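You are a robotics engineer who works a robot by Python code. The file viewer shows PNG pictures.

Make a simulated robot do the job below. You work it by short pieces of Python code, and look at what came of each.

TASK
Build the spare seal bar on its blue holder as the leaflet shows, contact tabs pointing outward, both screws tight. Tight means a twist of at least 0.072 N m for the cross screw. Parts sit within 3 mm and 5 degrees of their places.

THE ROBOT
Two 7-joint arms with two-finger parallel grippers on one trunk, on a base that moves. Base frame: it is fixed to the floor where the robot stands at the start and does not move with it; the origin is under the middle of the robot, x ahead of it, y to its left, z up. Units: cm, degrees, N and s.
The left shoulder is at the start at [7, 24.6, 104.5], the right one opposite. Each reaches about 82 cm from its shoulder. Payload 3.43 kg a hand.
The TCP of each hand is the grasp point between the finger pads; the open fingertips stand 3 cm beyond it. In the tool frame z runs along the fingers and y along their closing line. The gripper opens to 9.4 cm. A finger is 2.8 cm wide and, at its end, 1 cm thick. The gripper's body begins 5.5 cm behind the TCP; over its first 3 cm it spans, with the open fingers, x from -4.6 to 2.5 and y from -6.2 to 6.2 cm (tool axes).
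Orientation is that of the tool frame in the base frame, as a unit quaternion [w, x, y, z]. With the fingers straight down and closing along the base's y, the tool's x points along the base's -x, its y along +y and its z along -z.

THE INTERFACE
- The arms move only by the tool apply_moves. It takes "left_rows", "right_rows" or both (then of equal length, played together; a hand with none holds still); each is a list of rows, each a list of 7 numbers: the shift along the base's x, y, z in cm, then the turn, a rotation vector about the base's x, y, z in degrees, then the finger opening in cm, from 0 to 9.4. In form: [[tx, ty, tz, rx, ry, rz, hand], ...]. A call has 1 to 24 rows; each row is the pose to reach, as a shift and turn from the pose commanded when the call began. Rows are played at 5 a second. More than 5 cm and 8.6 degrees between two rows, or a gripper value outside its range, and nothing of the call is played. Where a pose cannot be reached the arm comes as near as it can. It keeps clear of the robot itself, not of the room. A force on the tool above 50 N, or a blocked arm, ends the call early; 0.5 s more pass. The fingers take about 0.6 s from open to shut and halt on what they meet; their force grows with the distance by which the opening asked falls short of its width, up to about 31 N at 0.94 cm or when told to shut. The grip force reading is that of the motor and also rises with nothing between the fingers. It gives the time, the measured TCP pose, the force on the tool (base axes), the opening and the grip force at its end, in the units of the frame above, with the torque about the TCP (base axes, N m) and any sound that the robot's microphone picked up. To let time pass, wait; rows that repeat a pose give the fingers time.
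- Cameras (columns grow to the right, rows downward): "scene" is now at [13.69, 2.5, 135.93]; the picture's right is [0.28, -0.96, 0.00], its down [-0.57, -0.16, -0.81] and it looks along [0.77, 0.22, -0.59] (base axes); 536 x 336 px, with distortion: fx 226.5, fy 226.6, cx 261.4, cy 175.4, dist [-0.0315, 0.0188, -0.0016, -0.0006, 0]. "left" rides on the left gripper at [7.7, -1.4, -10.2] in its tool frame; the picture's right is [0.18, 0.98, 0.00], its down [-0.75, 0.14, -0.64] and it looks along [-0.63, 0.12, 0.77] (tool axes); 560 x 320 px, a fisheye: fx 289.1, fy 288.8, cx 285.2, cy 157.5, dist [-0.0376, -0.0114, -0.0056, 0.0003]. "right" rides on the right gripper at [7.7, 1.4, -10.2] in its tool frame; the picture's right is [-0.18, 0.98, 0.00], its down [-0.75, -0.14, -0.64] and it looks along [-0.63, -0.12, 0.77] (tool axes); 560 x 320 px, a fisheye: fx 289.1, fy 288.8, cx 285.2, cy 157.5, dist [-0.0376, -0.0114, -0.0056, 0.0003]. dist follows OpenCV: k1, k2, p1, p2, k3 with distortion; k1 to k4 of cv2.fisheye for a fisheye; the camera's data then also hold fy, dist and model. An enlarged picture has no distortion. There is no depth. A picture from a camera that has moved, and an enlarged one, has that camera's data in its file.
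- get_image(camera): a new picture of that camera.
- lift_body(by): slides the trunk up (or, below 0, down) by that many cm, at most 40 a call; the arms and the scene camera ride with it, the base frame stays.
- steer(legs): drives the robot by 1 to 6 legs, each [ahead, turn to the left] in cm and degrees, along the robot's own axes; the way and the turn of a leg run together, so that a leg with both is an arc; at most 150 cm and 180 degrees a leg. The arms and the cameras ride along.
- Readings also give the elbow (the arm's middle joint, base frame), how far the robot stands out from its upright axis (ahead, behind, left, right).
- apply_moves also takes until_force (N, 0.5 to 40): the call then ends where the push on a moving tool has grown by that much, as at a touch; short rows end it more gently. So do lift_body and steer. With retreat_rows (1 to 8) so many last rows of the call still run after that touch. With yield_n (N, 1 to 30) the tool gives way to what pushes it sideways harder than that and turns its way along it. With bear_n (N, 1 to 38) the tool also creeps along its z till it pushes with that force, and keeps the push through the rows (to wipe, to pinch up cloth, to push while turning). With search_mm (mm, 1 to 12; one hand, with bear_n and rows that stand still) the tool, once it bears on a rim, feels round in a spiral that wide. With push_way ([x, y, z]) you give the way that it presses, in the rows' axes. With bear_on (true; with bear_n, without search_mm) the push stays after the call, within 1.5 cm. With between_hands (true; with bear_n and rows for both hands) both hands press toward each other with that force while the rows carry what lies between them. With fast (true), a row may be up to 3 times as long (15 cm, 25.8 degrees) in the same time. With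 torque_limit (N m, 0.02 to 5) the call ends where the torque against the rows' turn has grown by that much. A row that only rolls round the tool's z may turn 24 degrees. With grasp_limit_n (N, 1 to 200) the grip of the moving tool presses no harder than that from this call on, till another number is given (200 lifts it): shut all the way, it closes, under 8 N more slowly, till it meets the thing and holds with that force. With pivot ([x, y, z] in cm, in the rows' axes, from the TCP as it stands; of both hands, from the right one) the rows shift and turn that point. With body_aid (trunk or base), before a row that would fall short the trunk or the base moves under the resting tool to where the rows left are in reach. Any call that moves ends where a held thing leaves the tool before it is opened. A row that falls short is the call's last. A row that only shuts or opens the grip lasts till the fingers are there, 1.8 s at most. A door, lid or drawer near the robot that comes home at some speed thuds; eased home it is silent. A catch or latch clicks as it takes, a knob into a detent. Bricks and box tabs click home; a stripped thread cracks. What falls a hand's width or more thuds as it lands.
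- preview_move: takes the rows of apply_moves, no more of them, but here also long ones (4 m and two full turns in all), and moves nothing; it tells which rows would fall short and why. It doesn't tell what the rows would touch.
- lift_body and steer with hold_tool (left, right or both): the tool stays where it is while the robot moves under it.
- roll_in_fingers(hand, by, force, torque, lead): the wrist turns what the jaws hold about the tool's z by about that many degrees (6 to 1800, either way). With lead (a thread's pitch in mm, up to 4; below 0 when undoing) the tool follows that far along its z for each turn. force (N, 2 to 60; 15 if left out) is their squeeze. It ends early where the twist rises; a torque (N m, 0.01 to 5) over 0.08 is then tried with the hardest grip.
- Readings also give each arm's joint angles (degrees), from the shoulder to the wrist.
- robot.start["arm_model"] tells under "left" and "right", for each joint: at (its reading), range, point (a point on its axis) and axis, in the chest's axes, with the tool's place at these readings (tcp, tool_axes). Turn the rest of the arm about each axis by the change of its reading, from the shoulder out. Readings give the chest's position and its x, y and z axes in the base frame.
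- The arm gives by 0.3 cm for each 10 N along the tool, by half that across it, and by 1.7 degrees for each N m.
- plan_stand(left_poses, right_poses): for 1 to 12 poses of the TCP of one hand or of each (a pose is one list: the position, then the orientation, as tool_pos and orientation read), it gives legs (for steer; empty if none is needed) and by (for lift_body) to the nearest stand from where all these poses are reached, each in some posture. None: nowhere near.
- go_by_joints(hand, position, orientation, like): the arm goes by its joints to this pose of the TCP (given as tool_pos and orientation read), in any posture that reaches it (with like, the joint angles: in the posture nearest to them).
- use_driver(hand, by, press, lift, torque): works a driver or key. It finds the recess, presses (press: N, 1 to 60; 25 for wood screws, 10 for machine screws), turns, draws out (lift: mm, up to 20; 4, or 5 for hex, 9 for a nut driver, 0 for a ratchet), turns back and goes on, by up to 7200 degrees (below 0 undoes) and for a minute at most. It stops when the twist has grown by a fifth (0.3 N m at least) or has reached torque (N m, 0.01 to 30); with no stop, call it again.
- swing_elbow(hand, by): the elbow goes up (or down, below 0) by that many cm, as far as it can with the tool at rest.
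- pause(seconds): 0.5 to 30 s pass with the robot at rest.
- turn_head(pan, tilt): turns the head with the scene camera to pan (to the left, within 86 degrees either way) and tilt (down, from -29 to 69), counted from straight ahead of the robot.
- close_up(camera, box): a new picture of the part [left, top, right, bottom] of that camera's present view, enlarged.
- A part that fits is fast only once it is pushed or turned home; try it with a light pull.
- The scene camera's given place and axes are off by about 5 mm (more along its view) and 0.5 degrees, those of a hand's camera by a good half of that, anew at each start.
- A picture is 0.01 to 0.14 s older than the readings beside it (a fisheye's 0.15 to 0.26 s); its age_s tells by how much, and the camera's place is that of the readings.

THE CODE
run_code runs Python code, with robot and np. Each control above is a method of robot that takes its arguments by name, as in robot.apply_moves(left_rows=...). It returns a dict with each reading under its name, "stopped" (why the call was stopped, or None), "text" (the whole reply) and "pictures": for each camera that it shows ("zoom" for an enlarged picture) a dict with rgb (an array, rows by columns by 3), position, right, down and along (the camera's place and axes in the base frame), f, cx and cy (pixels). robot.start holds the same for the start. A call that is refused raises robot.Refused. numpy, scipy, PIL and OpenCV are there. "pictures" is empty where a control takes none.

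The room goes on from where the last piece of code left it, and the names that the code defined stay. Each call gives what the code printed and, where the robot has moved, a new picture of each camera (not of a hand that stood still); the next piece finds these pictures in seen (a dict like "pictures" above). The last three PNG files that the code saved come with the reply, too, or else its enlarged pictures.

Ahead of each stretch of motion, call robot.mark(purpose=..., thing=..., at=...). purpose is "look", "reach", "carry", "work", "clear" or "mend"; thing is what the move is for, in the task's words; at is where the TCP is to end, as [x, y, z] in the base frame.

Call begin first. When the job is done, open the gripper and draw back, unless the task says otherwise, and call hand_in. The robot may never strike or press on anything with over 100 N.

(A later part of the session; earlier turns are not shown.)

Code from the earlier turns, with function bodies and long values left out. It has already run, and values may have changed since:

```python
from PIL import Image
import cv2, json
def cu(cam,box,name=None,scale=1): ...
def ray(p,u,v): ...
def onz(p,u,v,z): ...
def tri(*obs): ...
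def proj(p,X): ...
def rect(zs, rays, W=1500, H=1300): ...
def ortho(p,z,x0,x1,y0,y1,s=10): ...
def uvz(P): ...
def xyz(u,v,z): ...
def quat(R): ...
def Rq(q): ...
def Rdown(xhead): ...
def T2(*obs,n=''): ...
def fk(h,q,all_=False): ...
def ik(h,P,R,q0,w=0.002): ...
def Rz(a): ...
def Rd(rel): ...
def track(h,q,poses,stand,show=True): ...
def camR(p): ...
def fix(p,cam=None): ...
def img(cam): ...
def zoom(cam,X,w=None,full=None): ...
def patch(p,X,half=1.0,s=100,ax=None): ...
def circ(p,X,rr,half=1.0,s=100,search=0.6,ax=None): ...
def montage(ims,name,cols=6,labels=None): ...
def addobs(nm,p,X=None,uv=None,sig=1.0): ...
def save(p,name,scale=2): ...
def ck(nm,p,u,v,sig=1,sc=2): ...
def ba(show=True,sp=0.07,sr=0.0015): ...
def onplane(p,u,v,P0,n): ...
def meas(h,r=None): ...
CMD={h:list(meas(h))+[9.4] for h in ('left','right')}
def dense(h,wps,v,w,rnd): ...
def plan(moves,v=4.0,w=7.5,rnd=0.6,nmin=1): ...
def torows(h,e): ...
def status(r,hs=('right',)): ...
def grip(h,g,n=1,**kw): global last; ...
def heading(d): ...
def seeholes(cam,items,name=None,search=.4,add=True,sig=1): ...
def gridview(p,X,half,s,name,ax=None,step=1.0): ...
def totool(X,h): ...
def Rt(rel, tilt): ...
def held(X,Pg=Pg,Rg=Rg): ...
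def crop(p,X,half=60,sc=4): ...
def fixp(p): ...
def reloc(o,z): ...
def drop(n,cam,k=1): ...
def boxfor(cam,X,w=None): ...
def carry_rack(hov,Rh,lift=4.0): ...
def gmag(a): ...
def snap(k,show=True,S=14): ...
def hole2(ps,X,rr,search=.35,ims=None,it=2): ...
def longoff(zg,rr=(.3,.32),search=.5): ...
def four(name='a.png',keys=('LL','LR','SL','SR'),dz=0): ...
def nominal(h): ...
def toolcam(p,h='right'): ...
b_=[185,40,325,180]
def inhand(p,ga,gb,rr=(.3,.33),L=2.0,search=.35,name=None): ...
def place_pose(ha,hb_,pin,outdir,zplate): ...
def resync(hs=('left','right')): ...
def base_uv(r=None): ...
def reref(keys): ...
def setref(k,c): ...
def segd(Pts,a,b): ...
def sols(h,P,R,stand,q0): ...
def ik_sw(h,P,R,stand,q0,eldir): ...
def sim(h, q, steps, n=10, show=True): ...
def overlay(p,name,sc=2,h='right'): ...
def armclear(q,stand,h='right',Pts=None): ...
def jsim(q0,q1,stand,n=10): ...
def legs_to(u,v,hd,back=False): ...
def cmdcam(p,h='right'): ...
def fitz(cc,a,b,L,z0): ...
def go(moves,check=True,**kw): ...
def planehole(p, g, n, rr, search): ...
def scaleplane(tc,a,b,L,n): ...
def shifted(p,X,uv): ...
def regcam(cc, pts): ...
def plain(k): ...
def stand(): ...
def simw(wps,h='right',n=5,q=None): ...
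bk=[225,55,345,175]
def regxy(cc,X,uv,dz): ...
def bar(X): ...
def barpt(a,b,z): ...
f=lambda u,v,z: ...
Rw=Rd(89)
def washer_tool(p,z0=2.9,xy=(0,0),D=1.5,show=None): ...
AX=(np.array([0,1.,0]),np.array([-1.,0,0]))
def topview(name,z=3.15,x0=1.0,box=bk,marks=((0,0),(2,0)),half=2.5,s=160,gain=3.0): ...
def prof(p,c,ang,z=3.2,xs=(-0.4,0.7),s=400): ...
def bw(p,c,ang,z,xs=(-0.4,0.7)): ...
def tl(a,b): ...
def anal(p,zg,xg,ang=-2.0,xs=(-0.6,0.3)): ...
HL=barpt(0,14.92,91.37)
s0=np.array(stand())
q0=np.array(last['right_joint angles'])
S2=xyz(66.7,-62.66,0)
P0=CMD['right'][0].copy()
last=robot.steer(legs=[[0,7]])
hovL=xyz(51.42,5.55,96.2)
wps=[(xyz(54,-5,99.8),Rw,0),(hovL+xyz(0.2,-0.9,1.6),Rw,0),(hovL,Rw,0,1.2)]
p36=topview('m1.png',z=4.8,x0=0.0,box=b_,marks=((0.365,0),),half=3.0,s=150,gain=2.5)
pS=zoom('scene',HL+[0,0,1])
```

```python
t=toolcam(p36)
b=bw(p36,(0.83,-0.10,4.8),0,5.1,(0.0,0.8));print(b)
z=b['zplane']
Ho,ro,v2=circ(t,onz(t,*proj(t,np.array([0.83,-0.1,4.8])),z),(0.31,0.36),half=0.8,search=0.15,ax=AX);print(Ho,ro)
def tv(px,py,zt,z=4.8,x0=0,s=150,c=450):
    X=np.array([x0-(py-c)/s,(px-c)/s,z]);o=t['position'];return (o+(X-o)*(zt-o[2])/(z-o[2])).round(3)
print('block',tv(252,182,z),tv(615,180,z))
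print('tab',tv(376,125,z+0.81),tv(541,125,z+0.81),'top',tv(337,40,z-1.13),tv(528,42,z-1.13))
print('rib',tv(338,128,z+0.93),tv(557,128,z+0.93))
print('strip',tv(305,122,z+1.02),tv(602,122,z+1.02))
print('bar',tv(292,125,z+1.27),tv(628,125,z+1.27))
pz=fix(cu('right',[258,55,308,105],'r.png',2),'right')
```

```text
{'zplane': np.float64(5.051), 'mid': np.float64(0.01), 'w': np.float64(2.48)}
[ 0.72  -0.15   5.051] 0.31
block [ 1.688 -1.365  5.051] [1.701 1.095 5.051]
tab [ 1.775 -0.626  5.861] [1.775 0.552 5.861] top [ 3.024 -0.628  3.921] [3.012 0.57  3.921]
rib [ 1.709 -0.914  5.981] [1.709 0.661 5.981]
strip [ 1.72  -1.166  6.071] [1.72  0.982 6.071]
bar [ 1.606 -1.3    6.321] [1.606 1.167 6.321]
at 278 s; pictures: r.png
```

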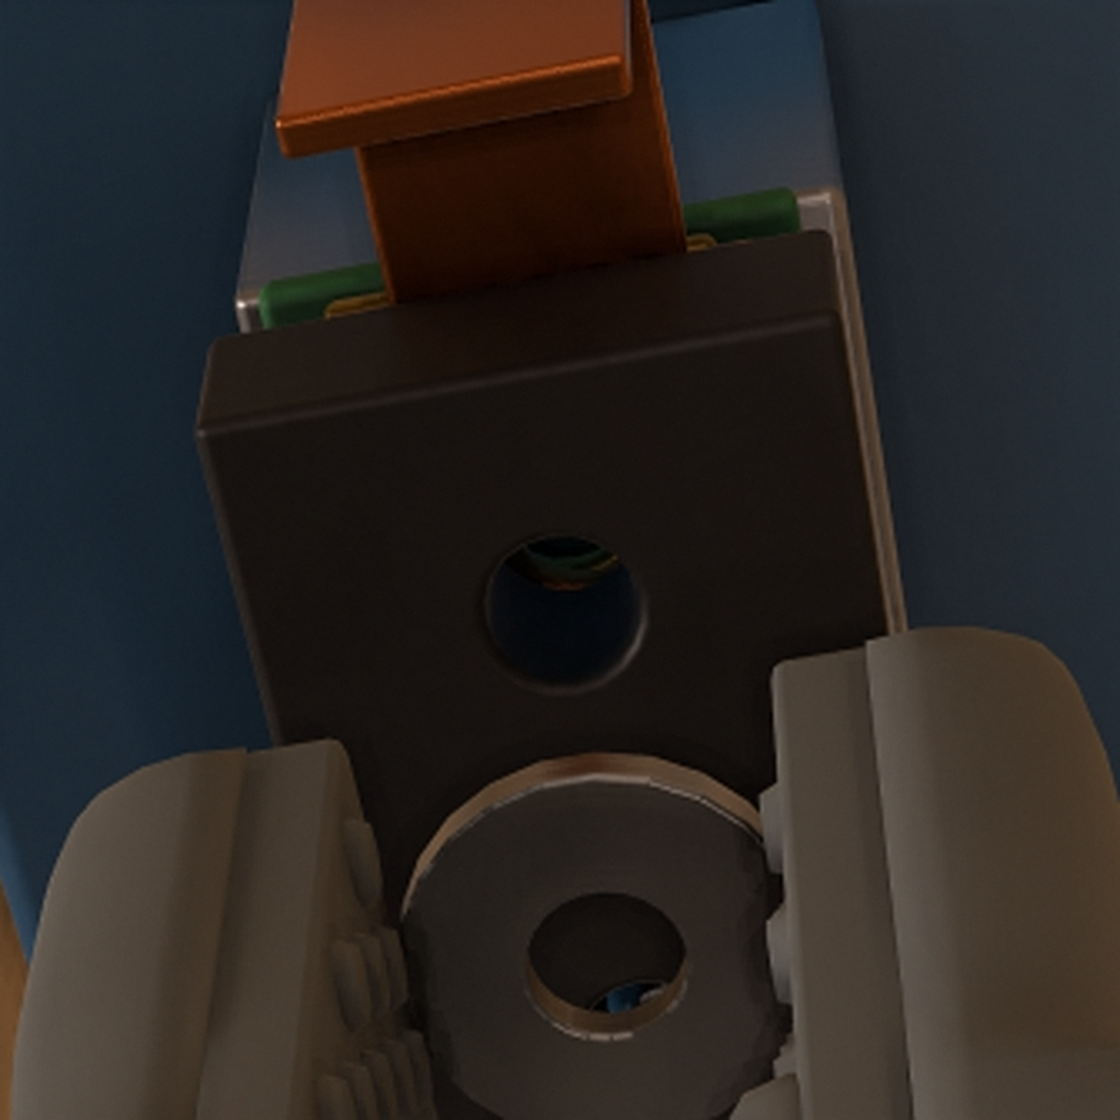

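```python
R_=CMD['right'][1]
P1=CMD['right'][0]+R_@np.array([0.355,-0.125,1.5])
r=go({'right':[(P1+[0,0,0.6],Rw,0,0.7),(P1,Rw,0,0.3)]},rnd=0.3)
import time;time.sleep(0.4)
p37=topview('m1.png',z=3.55,x0=0.8,box=bk,marks=((0.365,-0.025),),half=2.2,s=200,gain=2.5)
def bw2(p,z,xs,yc=0):
    b=bw(p,(0,yc,z),0,z,xs);return b
print(bw2(p37,3.55,(1.15,1.3)))
```

```text
t279.3 right uvz [51.334  5.865 94.9  ] err [ 0.033 -0.042  0.2  ] rot [-0.115 -0.303  0.089] F [-1.1  0.6 -0.5] gap 1.38 gf 6.9 q [105. -17.  53.  74. 102.  67.   2.] elb [ 58. -22. 131.] chz 125.37
right joints allow a turn about the tool's z of: [160.0, -170.0] | stops so far: 1
{'zplane': np.float64(3.41), 'mid': np.float64(0.019), 'w': np.float64(2.4975)}
at 279 s; pictures: scene, right, m1.png
```

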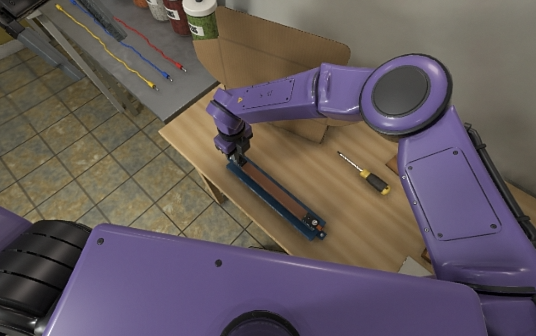

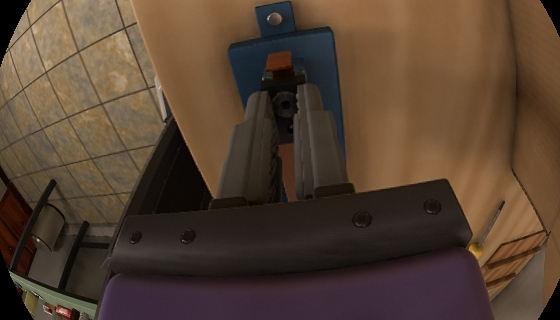

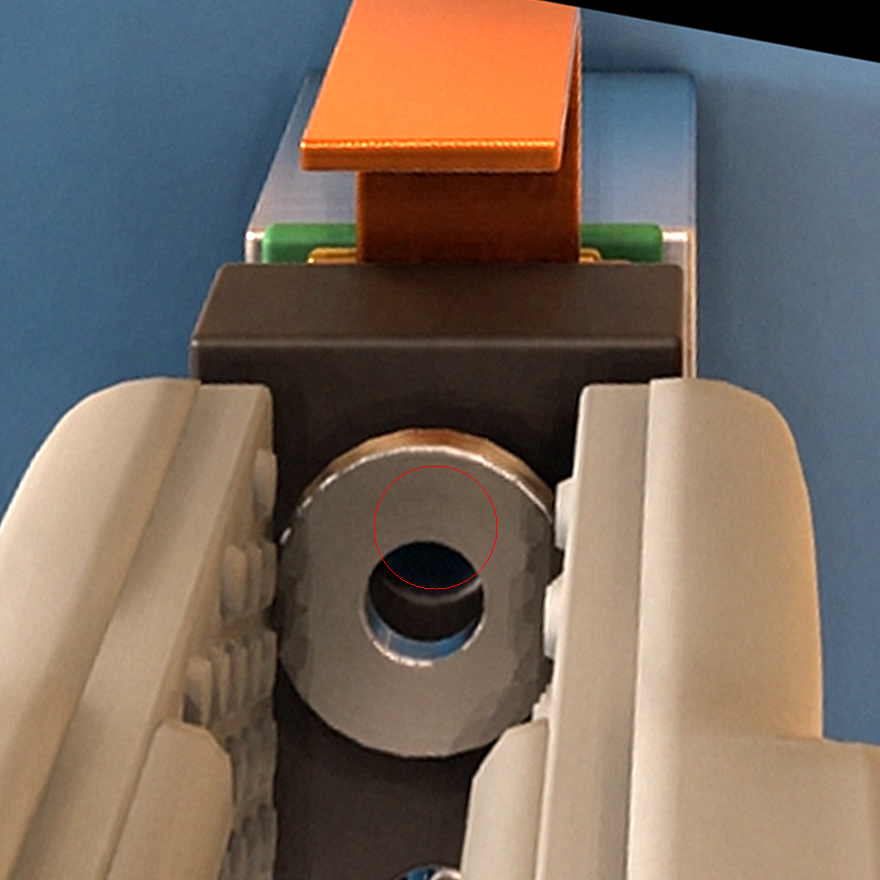

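```python
P1=CMD['right'][0]+R_@np.array([-0.015,0,0.18])
r=go({'right':[(P1,Rw,0,0.1)]},rnd=0.2)
p38=topview('m1.png',z=3.3,x0=0.8,box=bk,marks=((0.365,-0.025),),half=2.2,s=200,gain=2.5)
for p,z,xs in ((p36,5.05,(1.45,1.58)),(p37,3.5,(1.14,1.24)),(p38,3.3,(1.2,1.29))): print(bw2(p,z,xs,-0.13 if p is p36 else 0))
```

```text
t280.3 right uvz [51.329  5.843 94.51 ] err [ 0.028 -0.049 -0.01 ] rot [ 0.036 -0.361  0.089] F [-0.6  0.1 -0.1] gap 1.38 gf 7.0 q [105. -17.  53.  74. 102.  67.   2.] elb [ 58. -22. 131.] chz 125.36
right joints allow a turn about the tool's z of: [160.0, -170.0] | stops so far: 1
{'zplane': np.float64(5.078), 'mid': np.float64(0.019), 'w': np.float64(2.4675000000000002)}
{'zplane': np.float64(3.333), 'mid': np.float64(0.016), 'w': np.float64(2.5025000000000004)}
{'zplane': np.float64(3.435), 'mid': np.float64(0.009), 'w': np.float64(2.4475)}
at 280 s; pictures: scene, m1.png
```

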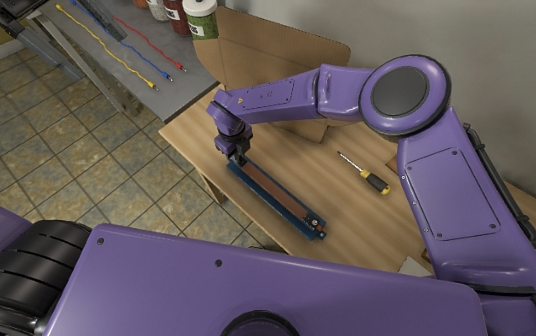

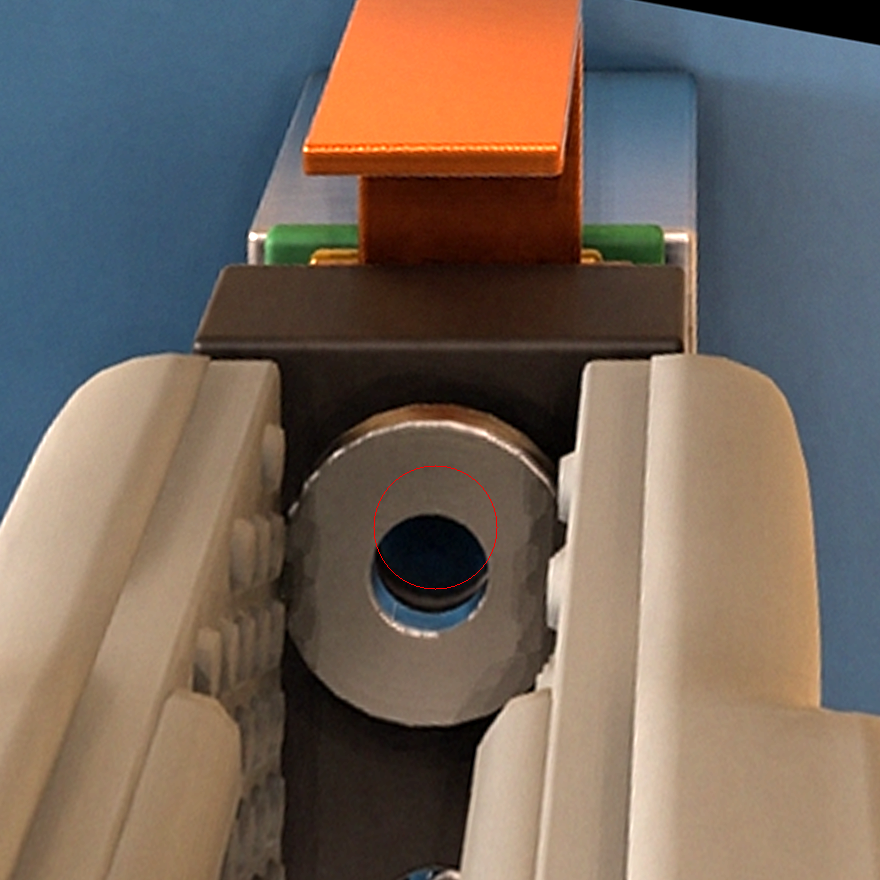

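```python
P1=CMD['right'][0]+R_@np.array([-0.085,0.01,0.09])
r=go({'right':[(P1,Rw,0,0.1)]},rnd=0.2)
p39=topview('m1.png',z=3.3,x0=0.8,box=bk,marks=((0.35,-0.01),),half=2.2,s=200,gain=2.5)
```

```text
t280.7 right uvz [51.22   5.686 94.52 ] err [-0.089 -0.121  0.09 ] rot [ 0.036 -0.361  0.089] F [-0.   0.3 -0.1] gap 1.38 gf 7.2 q [105. -17.  53.  74. 101.  67.   2.] elb [ 58. -22. 131.] chz 125.36
right joints allow a turn about the tool's z of: [160.0, -170.0] | stops so far: 1
at 281 s; pictures: scene, m1.png
```

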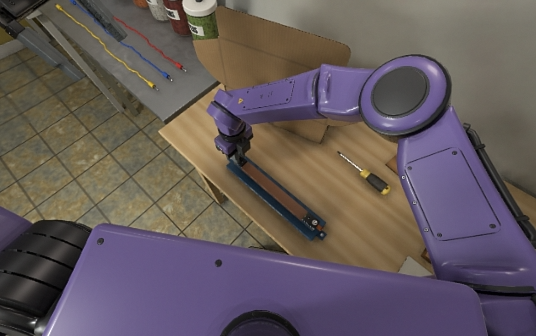

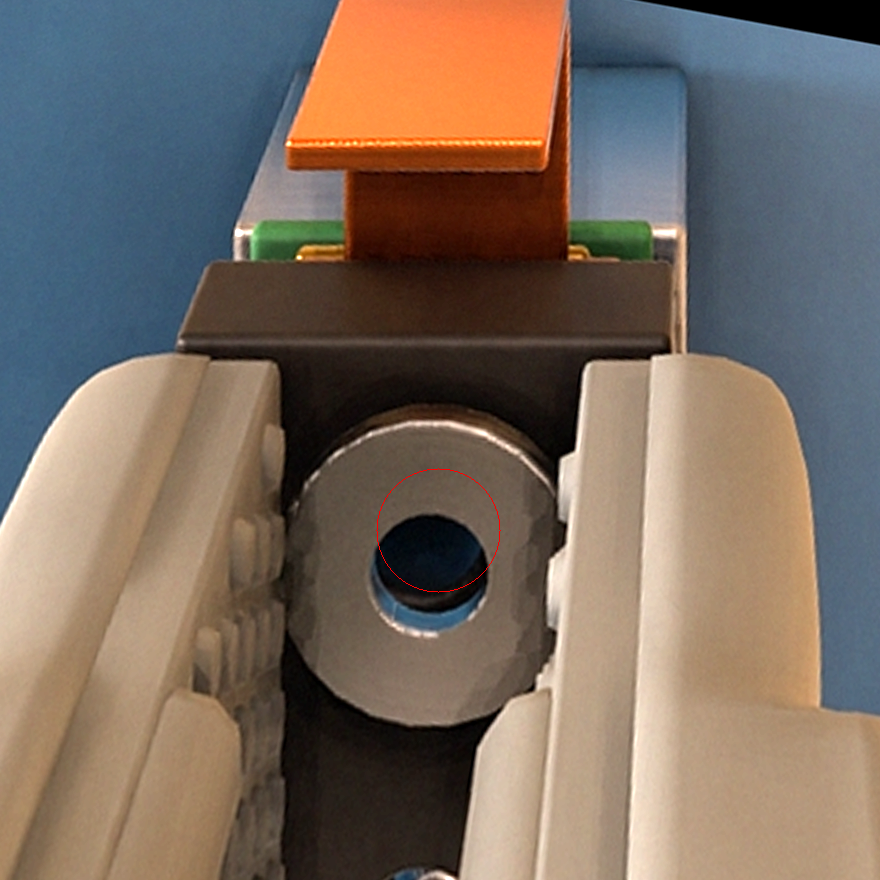

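```python
p40=topview('m0.png',z=3.3,x0=0.8,box=bk,marks=((0.35,-0.01),),half=2.2,s=200,gain=2.5)
d=cv2.phaseCorrelate(p39['rgb'][:120,180:400].astype(np.float32).mean(2),p40['rgb'][:120,180:400].astype(np.float32).mean(2));print(d)
if np.hypot(*d[0])<2.5:
    P0=CMD['right'][0].copy()
    robot.mark(purpose='clear',thing='second washer',at=[float(x) for x in P0+[0,0,1.6]])
    rows=[[0,0,0.04,0,0,0,1.9],[0,0,0.1,0,0,0,1.9],[0,0,0.6,0,0,0,2.2],[0,0,1.6,0,0,0,2.2]]
    last=robot.apply_moves(right_rows=rows);CMD['right'][0]=P0+[0,0,1.6];CMD['right'][2]=2.2;status(last)
    p41=topview('m1.png',z=4.82,x0=0.0,box=b_,marks=((0.36,-0.03),),half=3.0,s=150,gain=2.5)
```

```text
((0.46761844415682674, -0.023130374995460556), 0.9497723567397506)
t282.3 right uvz [51.366  5.825 96.01 ] err [ 0.056  0.018 -0.02 ] rot [ 0.036 -0.361  0.089] F [ 0.9  0.4 -0.8] gap 2.17 gf 0.1 q [107. -16.  54.  75. 102.  68.   2.] elb [ 59. -22. 131.] chz 125.36
right joints allow a turn about the tool's z of: [160.0, -170.0] | stops so far: 1
at 282 s; pictures: scene, right, m0.png, m1.png
```

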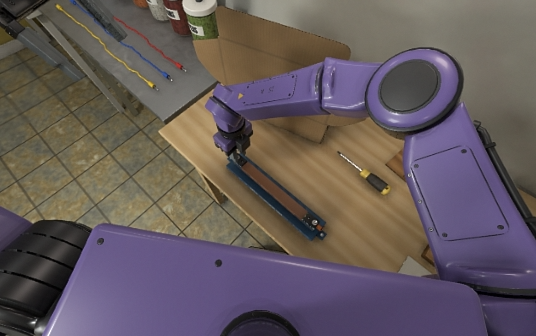

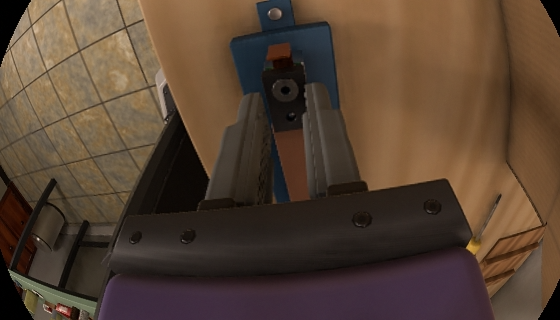

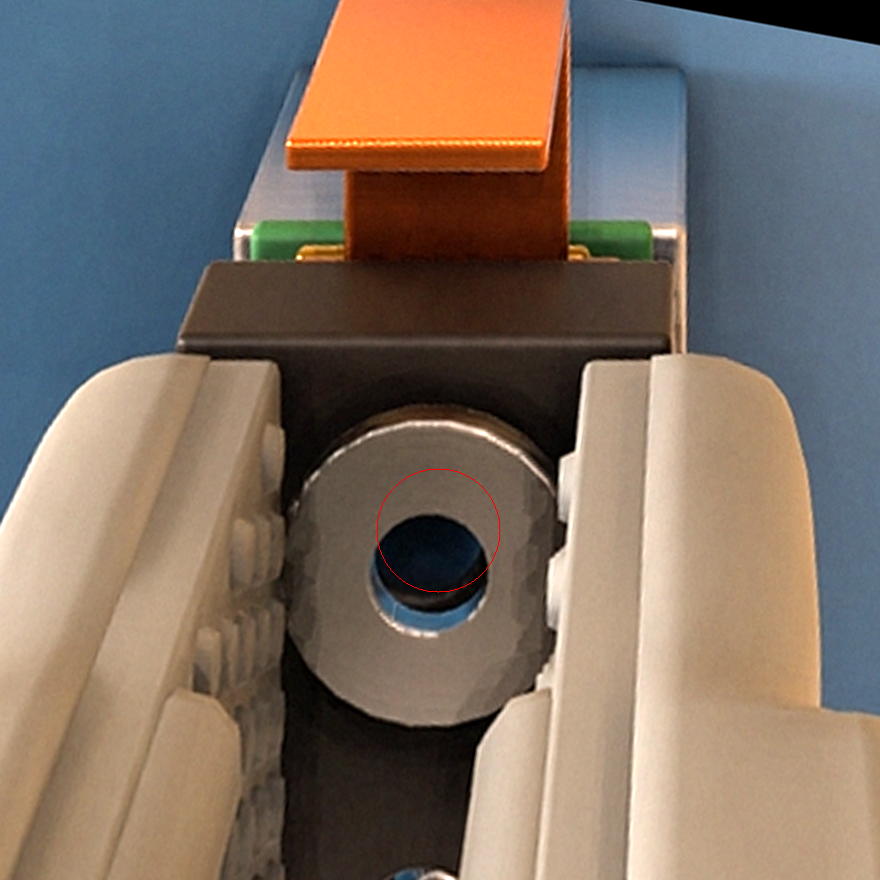

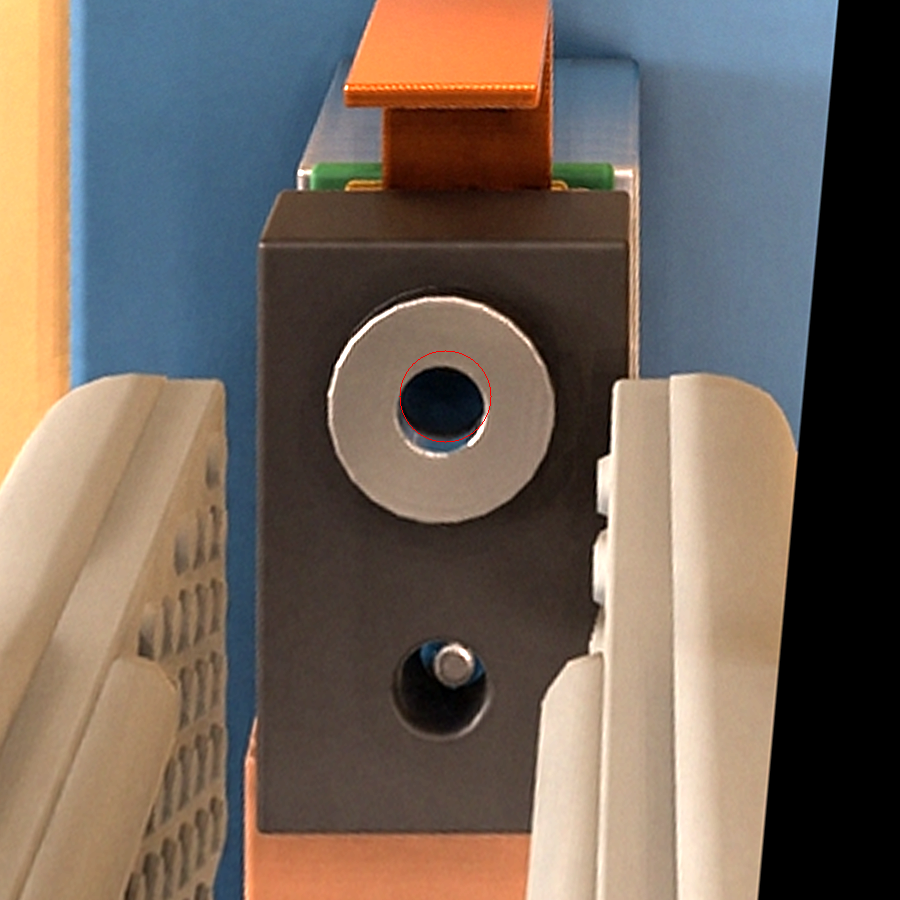

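```python
P0=CMD['right'][0].copy()
WLc=P0+R_@np.array([0.335,-0.047,4.69]);THL=P0+R_@np.array([0.41,0.0,4.82]);print(uvz(WLc),uvz(THL))
S2=xyz(66.72,-62.68,0)
w1=[(P0+xyz(0.3,-1,2.5),Rw,2.2),(xyz(55,-5,100.3),Rw,2.0),(xyz(64,-26,100.5),Rw,1.8)]
w2=[(xyz(70,-44,100.5),Rw,1.7),(S2+xyz(1.5,3,97.5),Rw,1.7),(S2+[0,0,93.5],Rw,1.7,1.5)]
q=simw(w1+w2+[(S2+[0,0,91],Rw,1.7)])
go({'right':w1+w2+[(S2+[0,0,91],Rw,1.7)]},preview=True)
```

```text
[51.268  6.143 91.34 ] [51.317  6.217 91.21 ]
[52.  5. 99.] [111. -13.  56.  79. 102.  69.   2.] err 0.00 clear [14.3 14.8 27.8 48.8] elbow [ 59. -24. 134.]
[ 55.  -5. 100.] [120.   4.  53. 104. 100.  62.   8.] err 0.00 clear [14.3 14.6 26.9 38.9] elbow [ 64. -31. 138.]
[ 64. -26. 100.] [140.  40.  26. 134.  89.  56.  -4.] err 0.00 clear [14.3 14.  18.  18.4] elbow [ 65. -51. 141.]
[ 70. -44. 100.] [170.  35. -26. 137. 112.  35. -46.] err 0.00 clear [14.3 14.2 10.6  7.5] elbow [ 57. -57. 148.]
[ 68. -60.  98.] [170.  33. -58. 132. 147.  20. -97.] err 0.00 clear [14.3 15.3  7.1  5. ] elbow [ 56. -58. 148.]
[ 67. -63.  94.] [168.  41. -63. 128. 145.  13. -99.] err 0.00 clear [14.3 15.1  4.7  3.5] elbow [ 58. -60. 145.]
[ 67. -63.  91.] [162.  45. -60. 126. 146.   9. -96.] err 0.00 clear [14.3 14.8  4.4  3.5] elbow [ 60. -60. 143.]
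24 rows: every row is in reach
at 282 s; pictures: scene
```

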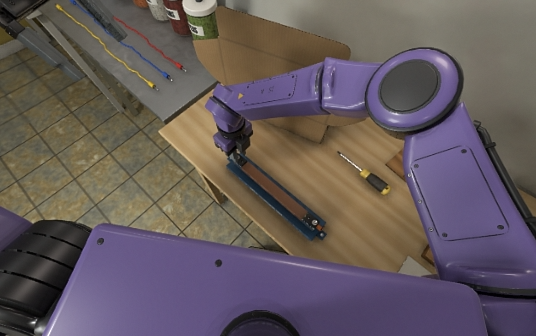

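```python
robot.mark(purpose='reach',thing='second cross screw',at=[float(x) for x in S2+[0,0,91.1]])
r=go({'right':w1},rnd=0.5)
el=uvz(last['right_elbow'])
q=simw(w2+[(S2+[0,0,91],Rw,1.7)])
if el[2]>139.5:
    r=go({'right':w2},rnd=0.5)
    print(armclear(last['right_joint angles'],stand()))
    p42=topview('m1.png',z=5.25,x0=0,box=bk,marks=((0.0,0),),half=2.0,s=200,gain=2.5)
```

```text
t285.3 right uvz [ 64.063 -26.105 100.58 ] err [ 0.063 -0.105  0.08 ] rot [-0.152  0.058  0.089] F [-0.  -0.4  0.8] gap 1.82 gf 0.0 q [140.  41.  27. 134.  88.  58.  -5.] elb [ 65. -52. 141.] chz 125.32
right joints allow a turn about the tool's z of: [180.0, -160.0] | stops so far: 1
[ 70. -44. 100.] [170.  35. -26. 137. 113.  35. -46.] err 0.00 clear [14.2 13.9 10.6  7.5] elbow [ 57. -57. 148.]
[ 68. -60.  98.] [170.  33. -58. 132. 147.  20. -97.] err 0.00 clear [14.2 15.2  7.1  5. ] elbow [ 56. -58. 148.]
[ 67. -63.  94.] [168.  41. -63. 128. 146.  13. -99.] err 0.00 clear [14.2 15.1  4.7  3.5] elbow [ 58. -60. 145.]
[ 67. -63.  91.] [162.  45. -60. 126. 146.   9. -97.] err 0.00 clear [14.2 14.8  4.4  3.5] elbow [ 60. -60. 143.]
t288.8 right uvz [ 66.728 -62.856  93.6  ] err [ 0.008 -0.176  0.1  ] rot [0.011 0.256 0.089] F [-0.   0.1  0.2] gap 1.84 gf 0.0 q [168.  40. -62. 128. 146.  14. -99.] elb [ 58. -60. 145.] chz 125.31
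right joints allow a turn about the tool's z of: [280.0, -80.0] | stops so far: 1
(array([14.228, 15.112,  4.865,  3.641]), array([ 57.794, -60.041, 144.841]))
at 289 s; pictures: scene, right, m1.png
```

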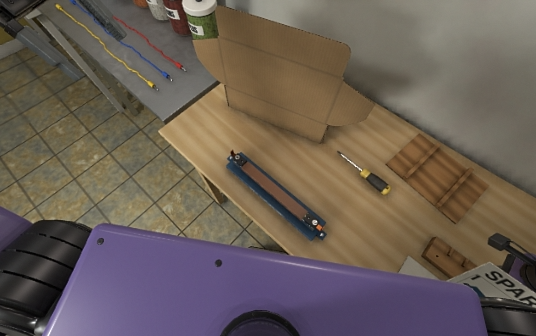

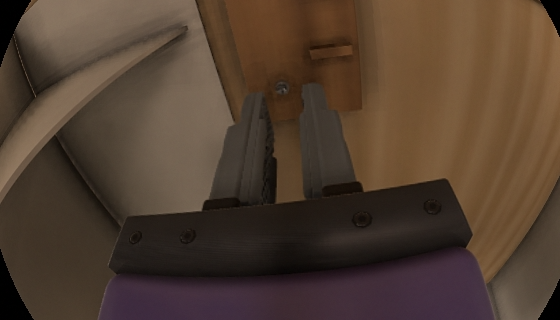

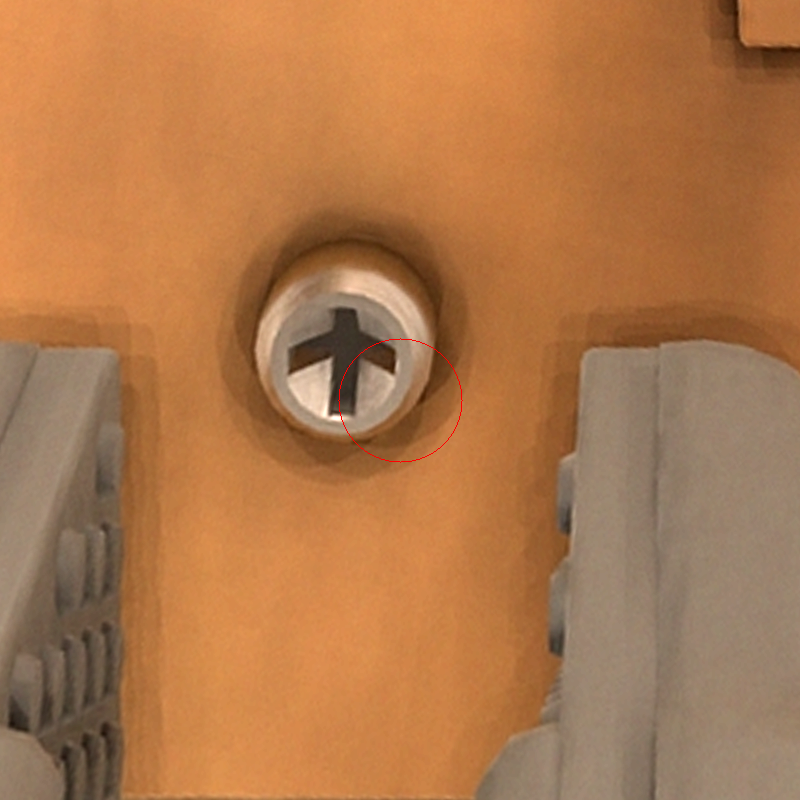

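```python
R_=CMD['right'][1]
P1=CMD['right'][0]+R_@np.array([0.18,-0.27,0]);P1[2]=91.2
r=go({'right':[(P1+[0,0,0.9],Rw,1.7,1.2),(P1,Rw,1.7,0.45)]},rnd=0.3)
p43=topview('m1.png',z=2.9,x0=0,box=bk,marks=((0,0),),half=2.0,s=200)
```

```text
t290.5 right uvz [ 66.494 -62.576  91.32 ] err [ 0.041 -0.081  0.12 ] rot [-0.036  0.361  0.089] F [0.1 0.2 0. ] gap 1.75 gf 0.0 q [163.  44. -60. 126. 145.  10. -96.] elb [ 59. -60. 143.] chz 125.31
right joints allow a turn about the tool's z of: [280.0, -100.0] | stops so far: 1
at 291 s; pictures: scene, right, m1.png
```

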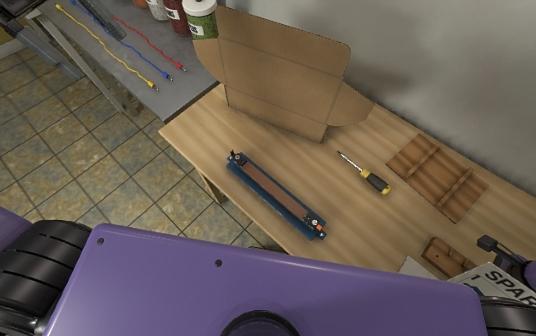

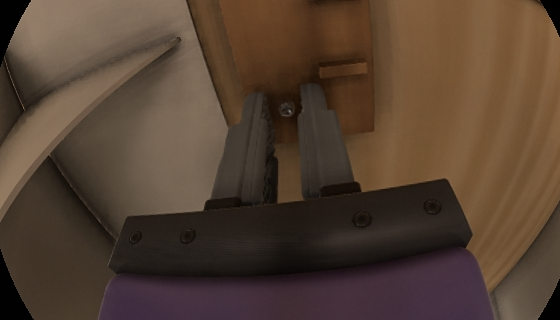

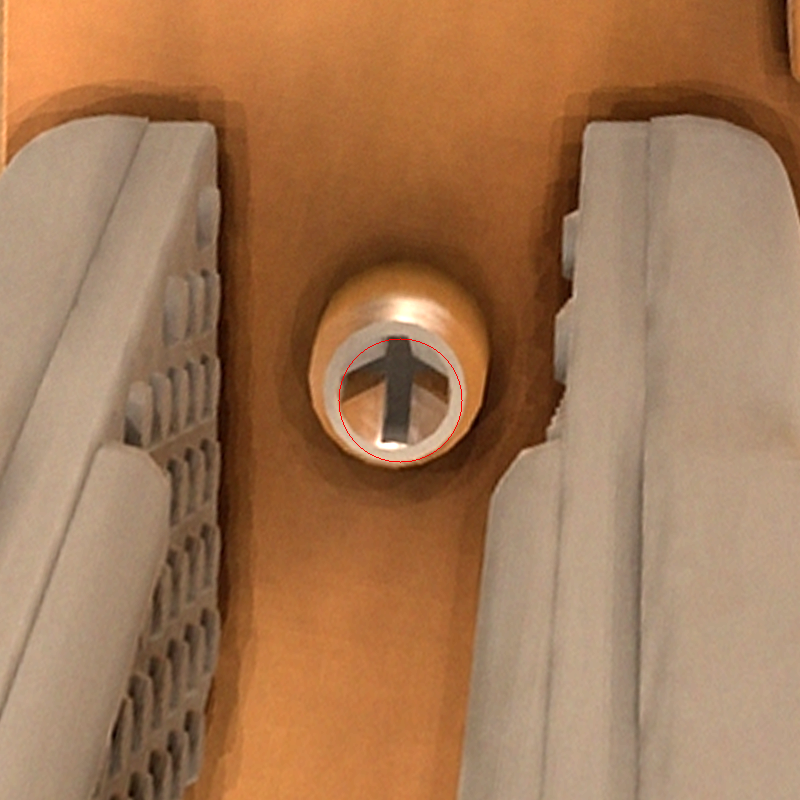

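```python
last=robot.apply_moves(right_rows=[[0,0,0,0,0,0,1.7]]*4+[[0,0,0,0,0,0,0]]*5,bear_n=1.5,grasp_limit_n=14)
CMD['right'][2]=0;status(last);Pm=meas('right')[0];CMD['right'][0][2]=Pm[2]+0.03
p44=topview('m0.png',z=2.75,x0=0,box=bk,marks=((0,0),),half=2.0,s=200)
P0=CMD['right'][0].copy()
hovL=xyz(51.28,6.15,97.5)
wps=[(P0+[0,0,3],Rw,0,0.8),(P0+xyz(1.5,3,7.0),Rw,0),(xyz(70,-44,101),Rw,0),(xyz(63,-25,101),Rw,0),(xyz(55,-5,100.6),Rw,0),(hovL+xyz(0.3,-0.9,1.5),Rw,0),(hovL,Rw,0,1.0)]
simw(wps+[(hovL+[0,0,-2.8],Rw,0)])
go({'right':wps+[(hovL+[0,0,-2.8],Rw,0)]},preview=True)
```

```text
t293.9 right uvz [ 66.615 -62.588  91.16 ] err [ 0.162 -0.093 -0.04 ] rot [-0.036  0.361  0.089] F [-0.3 -0.  -0.4] gap 0.82 gf 20.1 q [162.  44. -60. 126. 145.  10. -95.] elb [ 60. -60. 143.] chz 125.31
right joints allow a turn about the tool's z of: [280.0, -100.0] | stops so far: 1
[ 66. -62.  94.] [169.  39. -63. 129. 145.  14. -98.] err 0.00 clear [14.2 14.9  4.3  3.2] elbow [ 57. -60. 145.]
[ 68. -59.  98.] [ 170.   31.  -58.  133.  151.   20. -101.] err 0.00 clear [14.2 15.2  5.1  3.6] elbow [ 56. -57. 148.]
[ 70. -44. 101.] [161.  15. -27. 137. 162.  23. -81.] err 0.00 clear [14.2 15.2  7.7  5. ] elbow [ 56. -47. 151.]
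[ 63. -25. 101.] [155.  -2.  11. 134. 164.  24. -42.] err 0.00 clear [14.2 15.2 11.5  8.3] elbow [ 54. -36. 150.]
[ 55.  -5. 101.] [145. -22.  33. 105. 164.  41. -23.] err 0.00 clear [14.2 15.2 25.  22.9] elbow [ 50. -26. 145.]
[52.  5. 99.] [122. -23.  44.  78. 129.  59.  -6.] err 0.00 clear [14.2 15.2 32.1 41. ] elbow [ 54. -22. 137.]
[51.  6. 98.] [117. -23.  46.  75. 123.  61.  -4.] err 0.00 clear [14.2 15.2 31.  49.5] elbow [ 55. -22. 135.]
[51.  6. 95.] [112. -23.  45.  73. 118.  60.  -2.] err 0.00 clear [14.2 15.1 29.9 50. ] elbow [ 56. -21. 133.]
27 rows: every row is in reach
at 294 s; pictures: scene, right, m0.png
```

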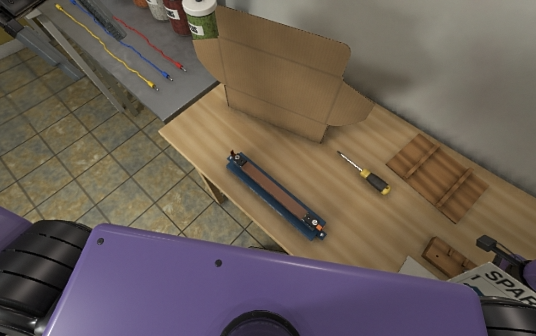

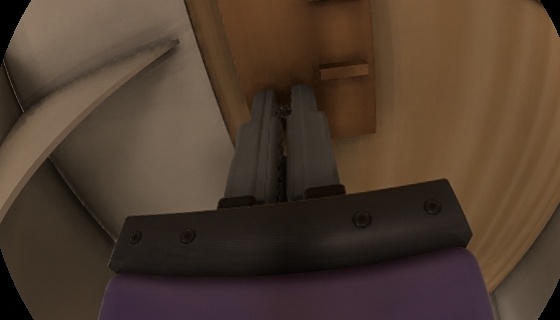

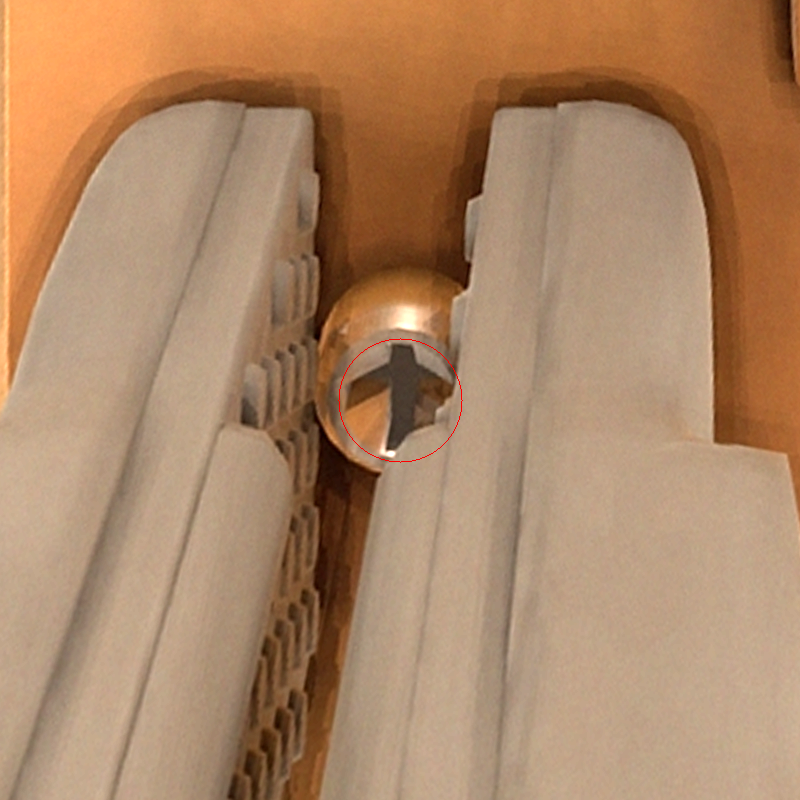

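```python
robot.mark(purpose='carry',thing='second cross screw',at=[float(x) for x in xyz(51.3,6.2,94.9)])
r=go({'right':wps},rnd=0.4,v=4.5)
time.sleep(0.3)
p45=topview('m1.png',z=5.95,x0=0,box=bk,marks=((0.0,0),),half=2.2,s=200,gain=2.2)
pS=zoom('scene',HL+[0,0,1]);imS,mpS=crop(pS,HL+[0,0,1],80,5);Image.fromarray(imS).save('s.png')
```

```text
t299.1 right uvz [51.364  6.129 97.43 ] err [ 0.084 -0.021 -0.07 ] rot [-0.256  0.011  0.089] F [0.4 0.2 0.8] gap 0.82 gf 19.5 q [111. -18.  52.  74. 110.  67.  -1.] elb [ 57. -22. 133.] chz 125.2
right joints allow a turn about the tool's z of: [70.0, -170.0] | stops so far: 1
at 299 s; pictures: scene, right, m1.png, s.png
```

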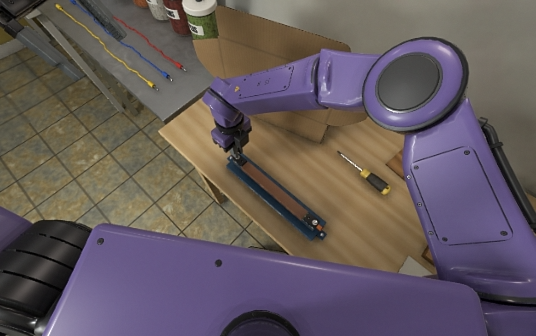

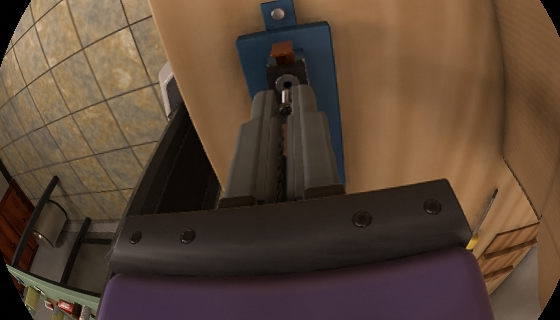

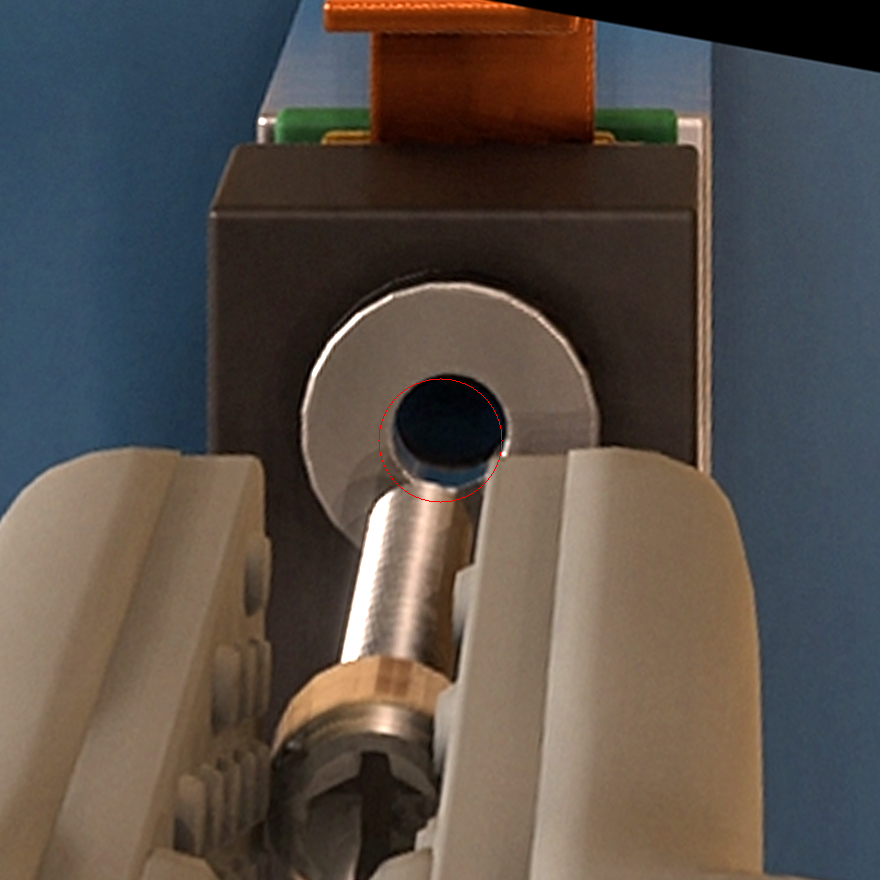

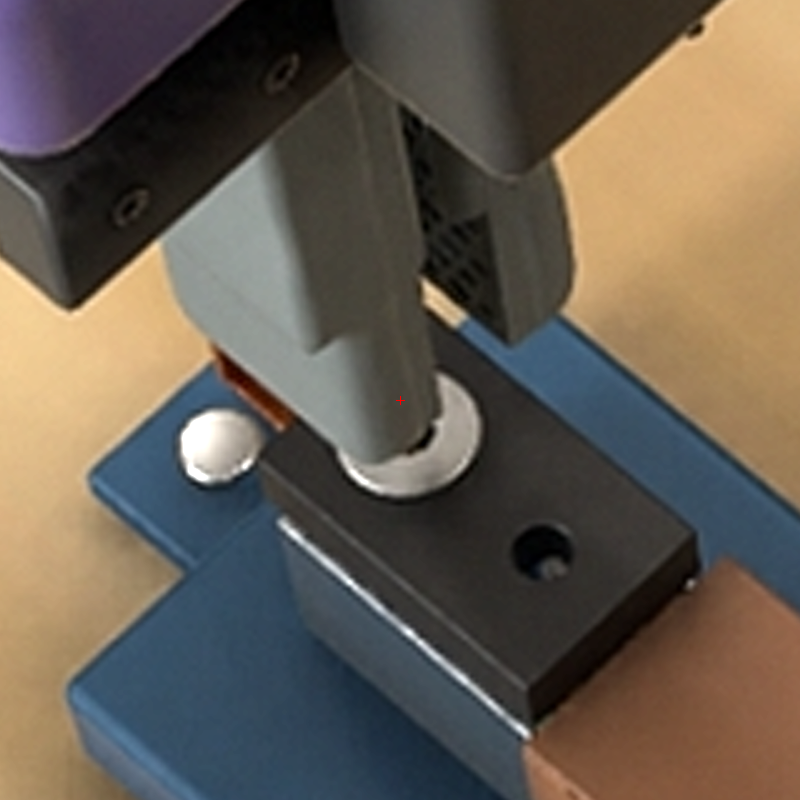

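```python
R_=CMD['right'][1]
P1=CMD['right'][0]+R_@np.array([0.085,0.07,0.6])
r=go({'right':[(P1,Rw,0,0.2)]},rnd=0.3)
time.sleep(0.3)
p46=topview('m1.png',z=5.37,x0=0,box=bk,marks=((-0.04,-0.015),),half=2.2,s=200,gain=2.2)
t=toolcam(p46);print(circ(t,np.array([-0.04,-0.01,5.37]),(0.70,0.80),half=1.0,search=0.2,ax=AX)[:2])
```

```text
t300.4 right uvz [51.471  6.209 96.74 ] err [ 0.119 -0.025 -0.16 ] rot [-0.152  0.058  0.089] F [ 0.3  1.1 -0.2] gap 0.82 gf 19.5 q [106. -16.  56.  74. 101.  70.   0.] elb [ 59. -23. 131.] chz 125.31
right joints allow a turn about the tool's z of: [170.0, -170.0] | stops so far: 1
(array([-0.095, -0.105,  5.37 ]), np.float64(0.75))
at 300 s; pictures: scene, right, m1.png
```

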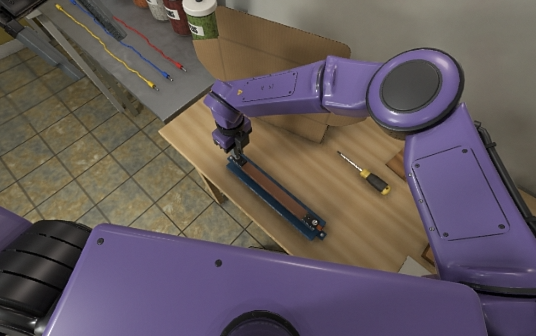

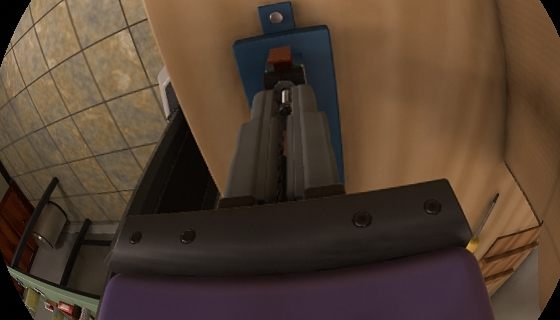

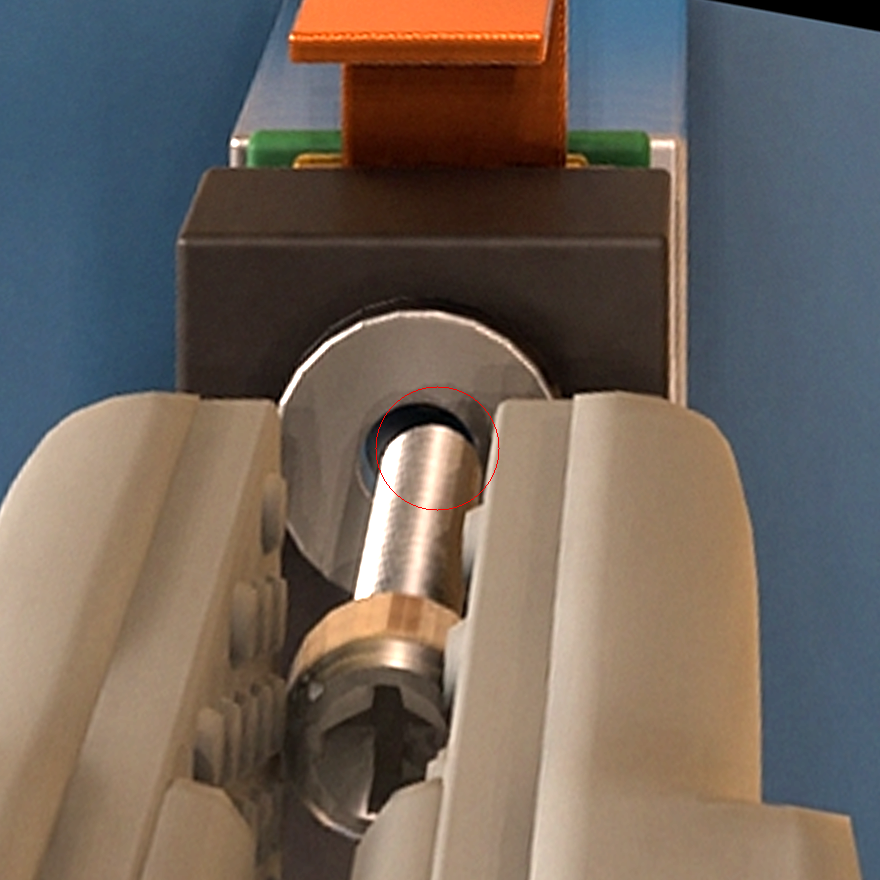

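```python
P1=CMD['right'][0]+R_@np.array([0.015,-0.065,0.0])
r=go({'right':[(P1,Rw,0,0.2)]},rnd=0.1)
time.sleep(0.3)
p47=topview('m1.png',z=5.26,x0=0,box=bk,marks=((-0.04,-0.015),),half=2.2,s=200,gain=2.2)
t=toolcam(p47);print(circ(t,np.array([-0.04,-0.01,5.26]),(0.70,0.80),half=1.0,search=0.2,ax=AX)[:2])
```

```text
t301.2 right uvz [51.308  6.203 96.7  ] err [ 0.022 -0.047 -0.2  ] rot [-0.152  0.058  0.089] F [ 0.6 -0.2 -0.1] gap 0.82 gf 19.7 q [106. -16.  56.  74. 101.  70.   0.] elb [ 58. -23. 131.] chz 125.3
right joints allow a turn about the tool's z of: [170.0, -170.0] | stops so far: 1
(array([-0.105, -0.045,  5.26 ]), np.float64(0.73))
at 301 s; pictures: scene, m1.png
```

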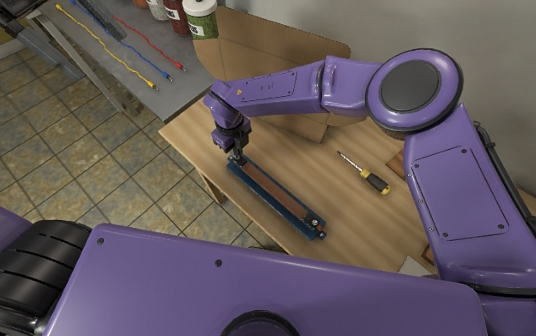

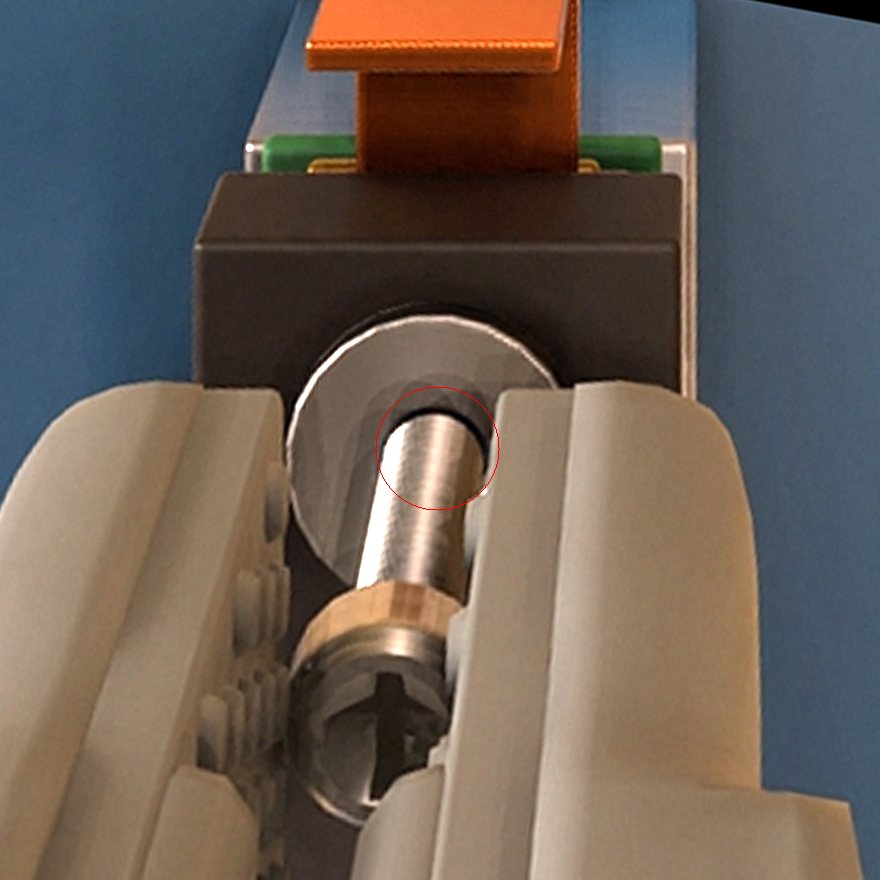

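```python
P0=CMD['right'][0].copy()
r=go({'right':[(P0+R_@np.array([-0.045,-0.015,0.1]),Rw,0,0.1),(P0+R_@np.array([-0.045,-0.015,0.28]),Rw,0,0.1),(P0+R_@np.array([-0.01,0.0,0.7]),Rw,0,0.15),(P0+R_@np.array([-0.01,0.0,2.0]),Rw,0,0.14)]},until_force=2.5,rnd=0.02)
print('went down',P0[2]-meas('right')[0][2])
time.sleep(0.3)
p48=topview('m1.png',z=3.7,x0=0.3,box=bk,marks=((-0.04,-0.015),),half=2.2,s=200,gain=2.2)
```

```text
t304.8 right uvz [51.327  6.24  95.05 ] err [0.04 0.   0.15] rot [-0.152  0.058  0.089] F [-0.2 -0.8  0.3] gap 0.83 gf 21.0 q [104. -17.  55.  72. 100.  69.   1.] elb [ 59. -22. 130.] chz 125.3
STOPPED: stopped in row 15 (right hand): the force on the tool changed by as much as was asked; the commanded pose now lies on the row's line, as far along as the tool got
right joints allow a turn about the tool's z of: [170.0, -170.0] | stops so far: 1 | stopped in row 15 (right hand): the force on the tool changed by as much as was asked; the commanded pose now lies on the row's line, as far along as the tool got
went down 1.8500000000000085
at 305 s; pictures: scene, right, m1.png
```

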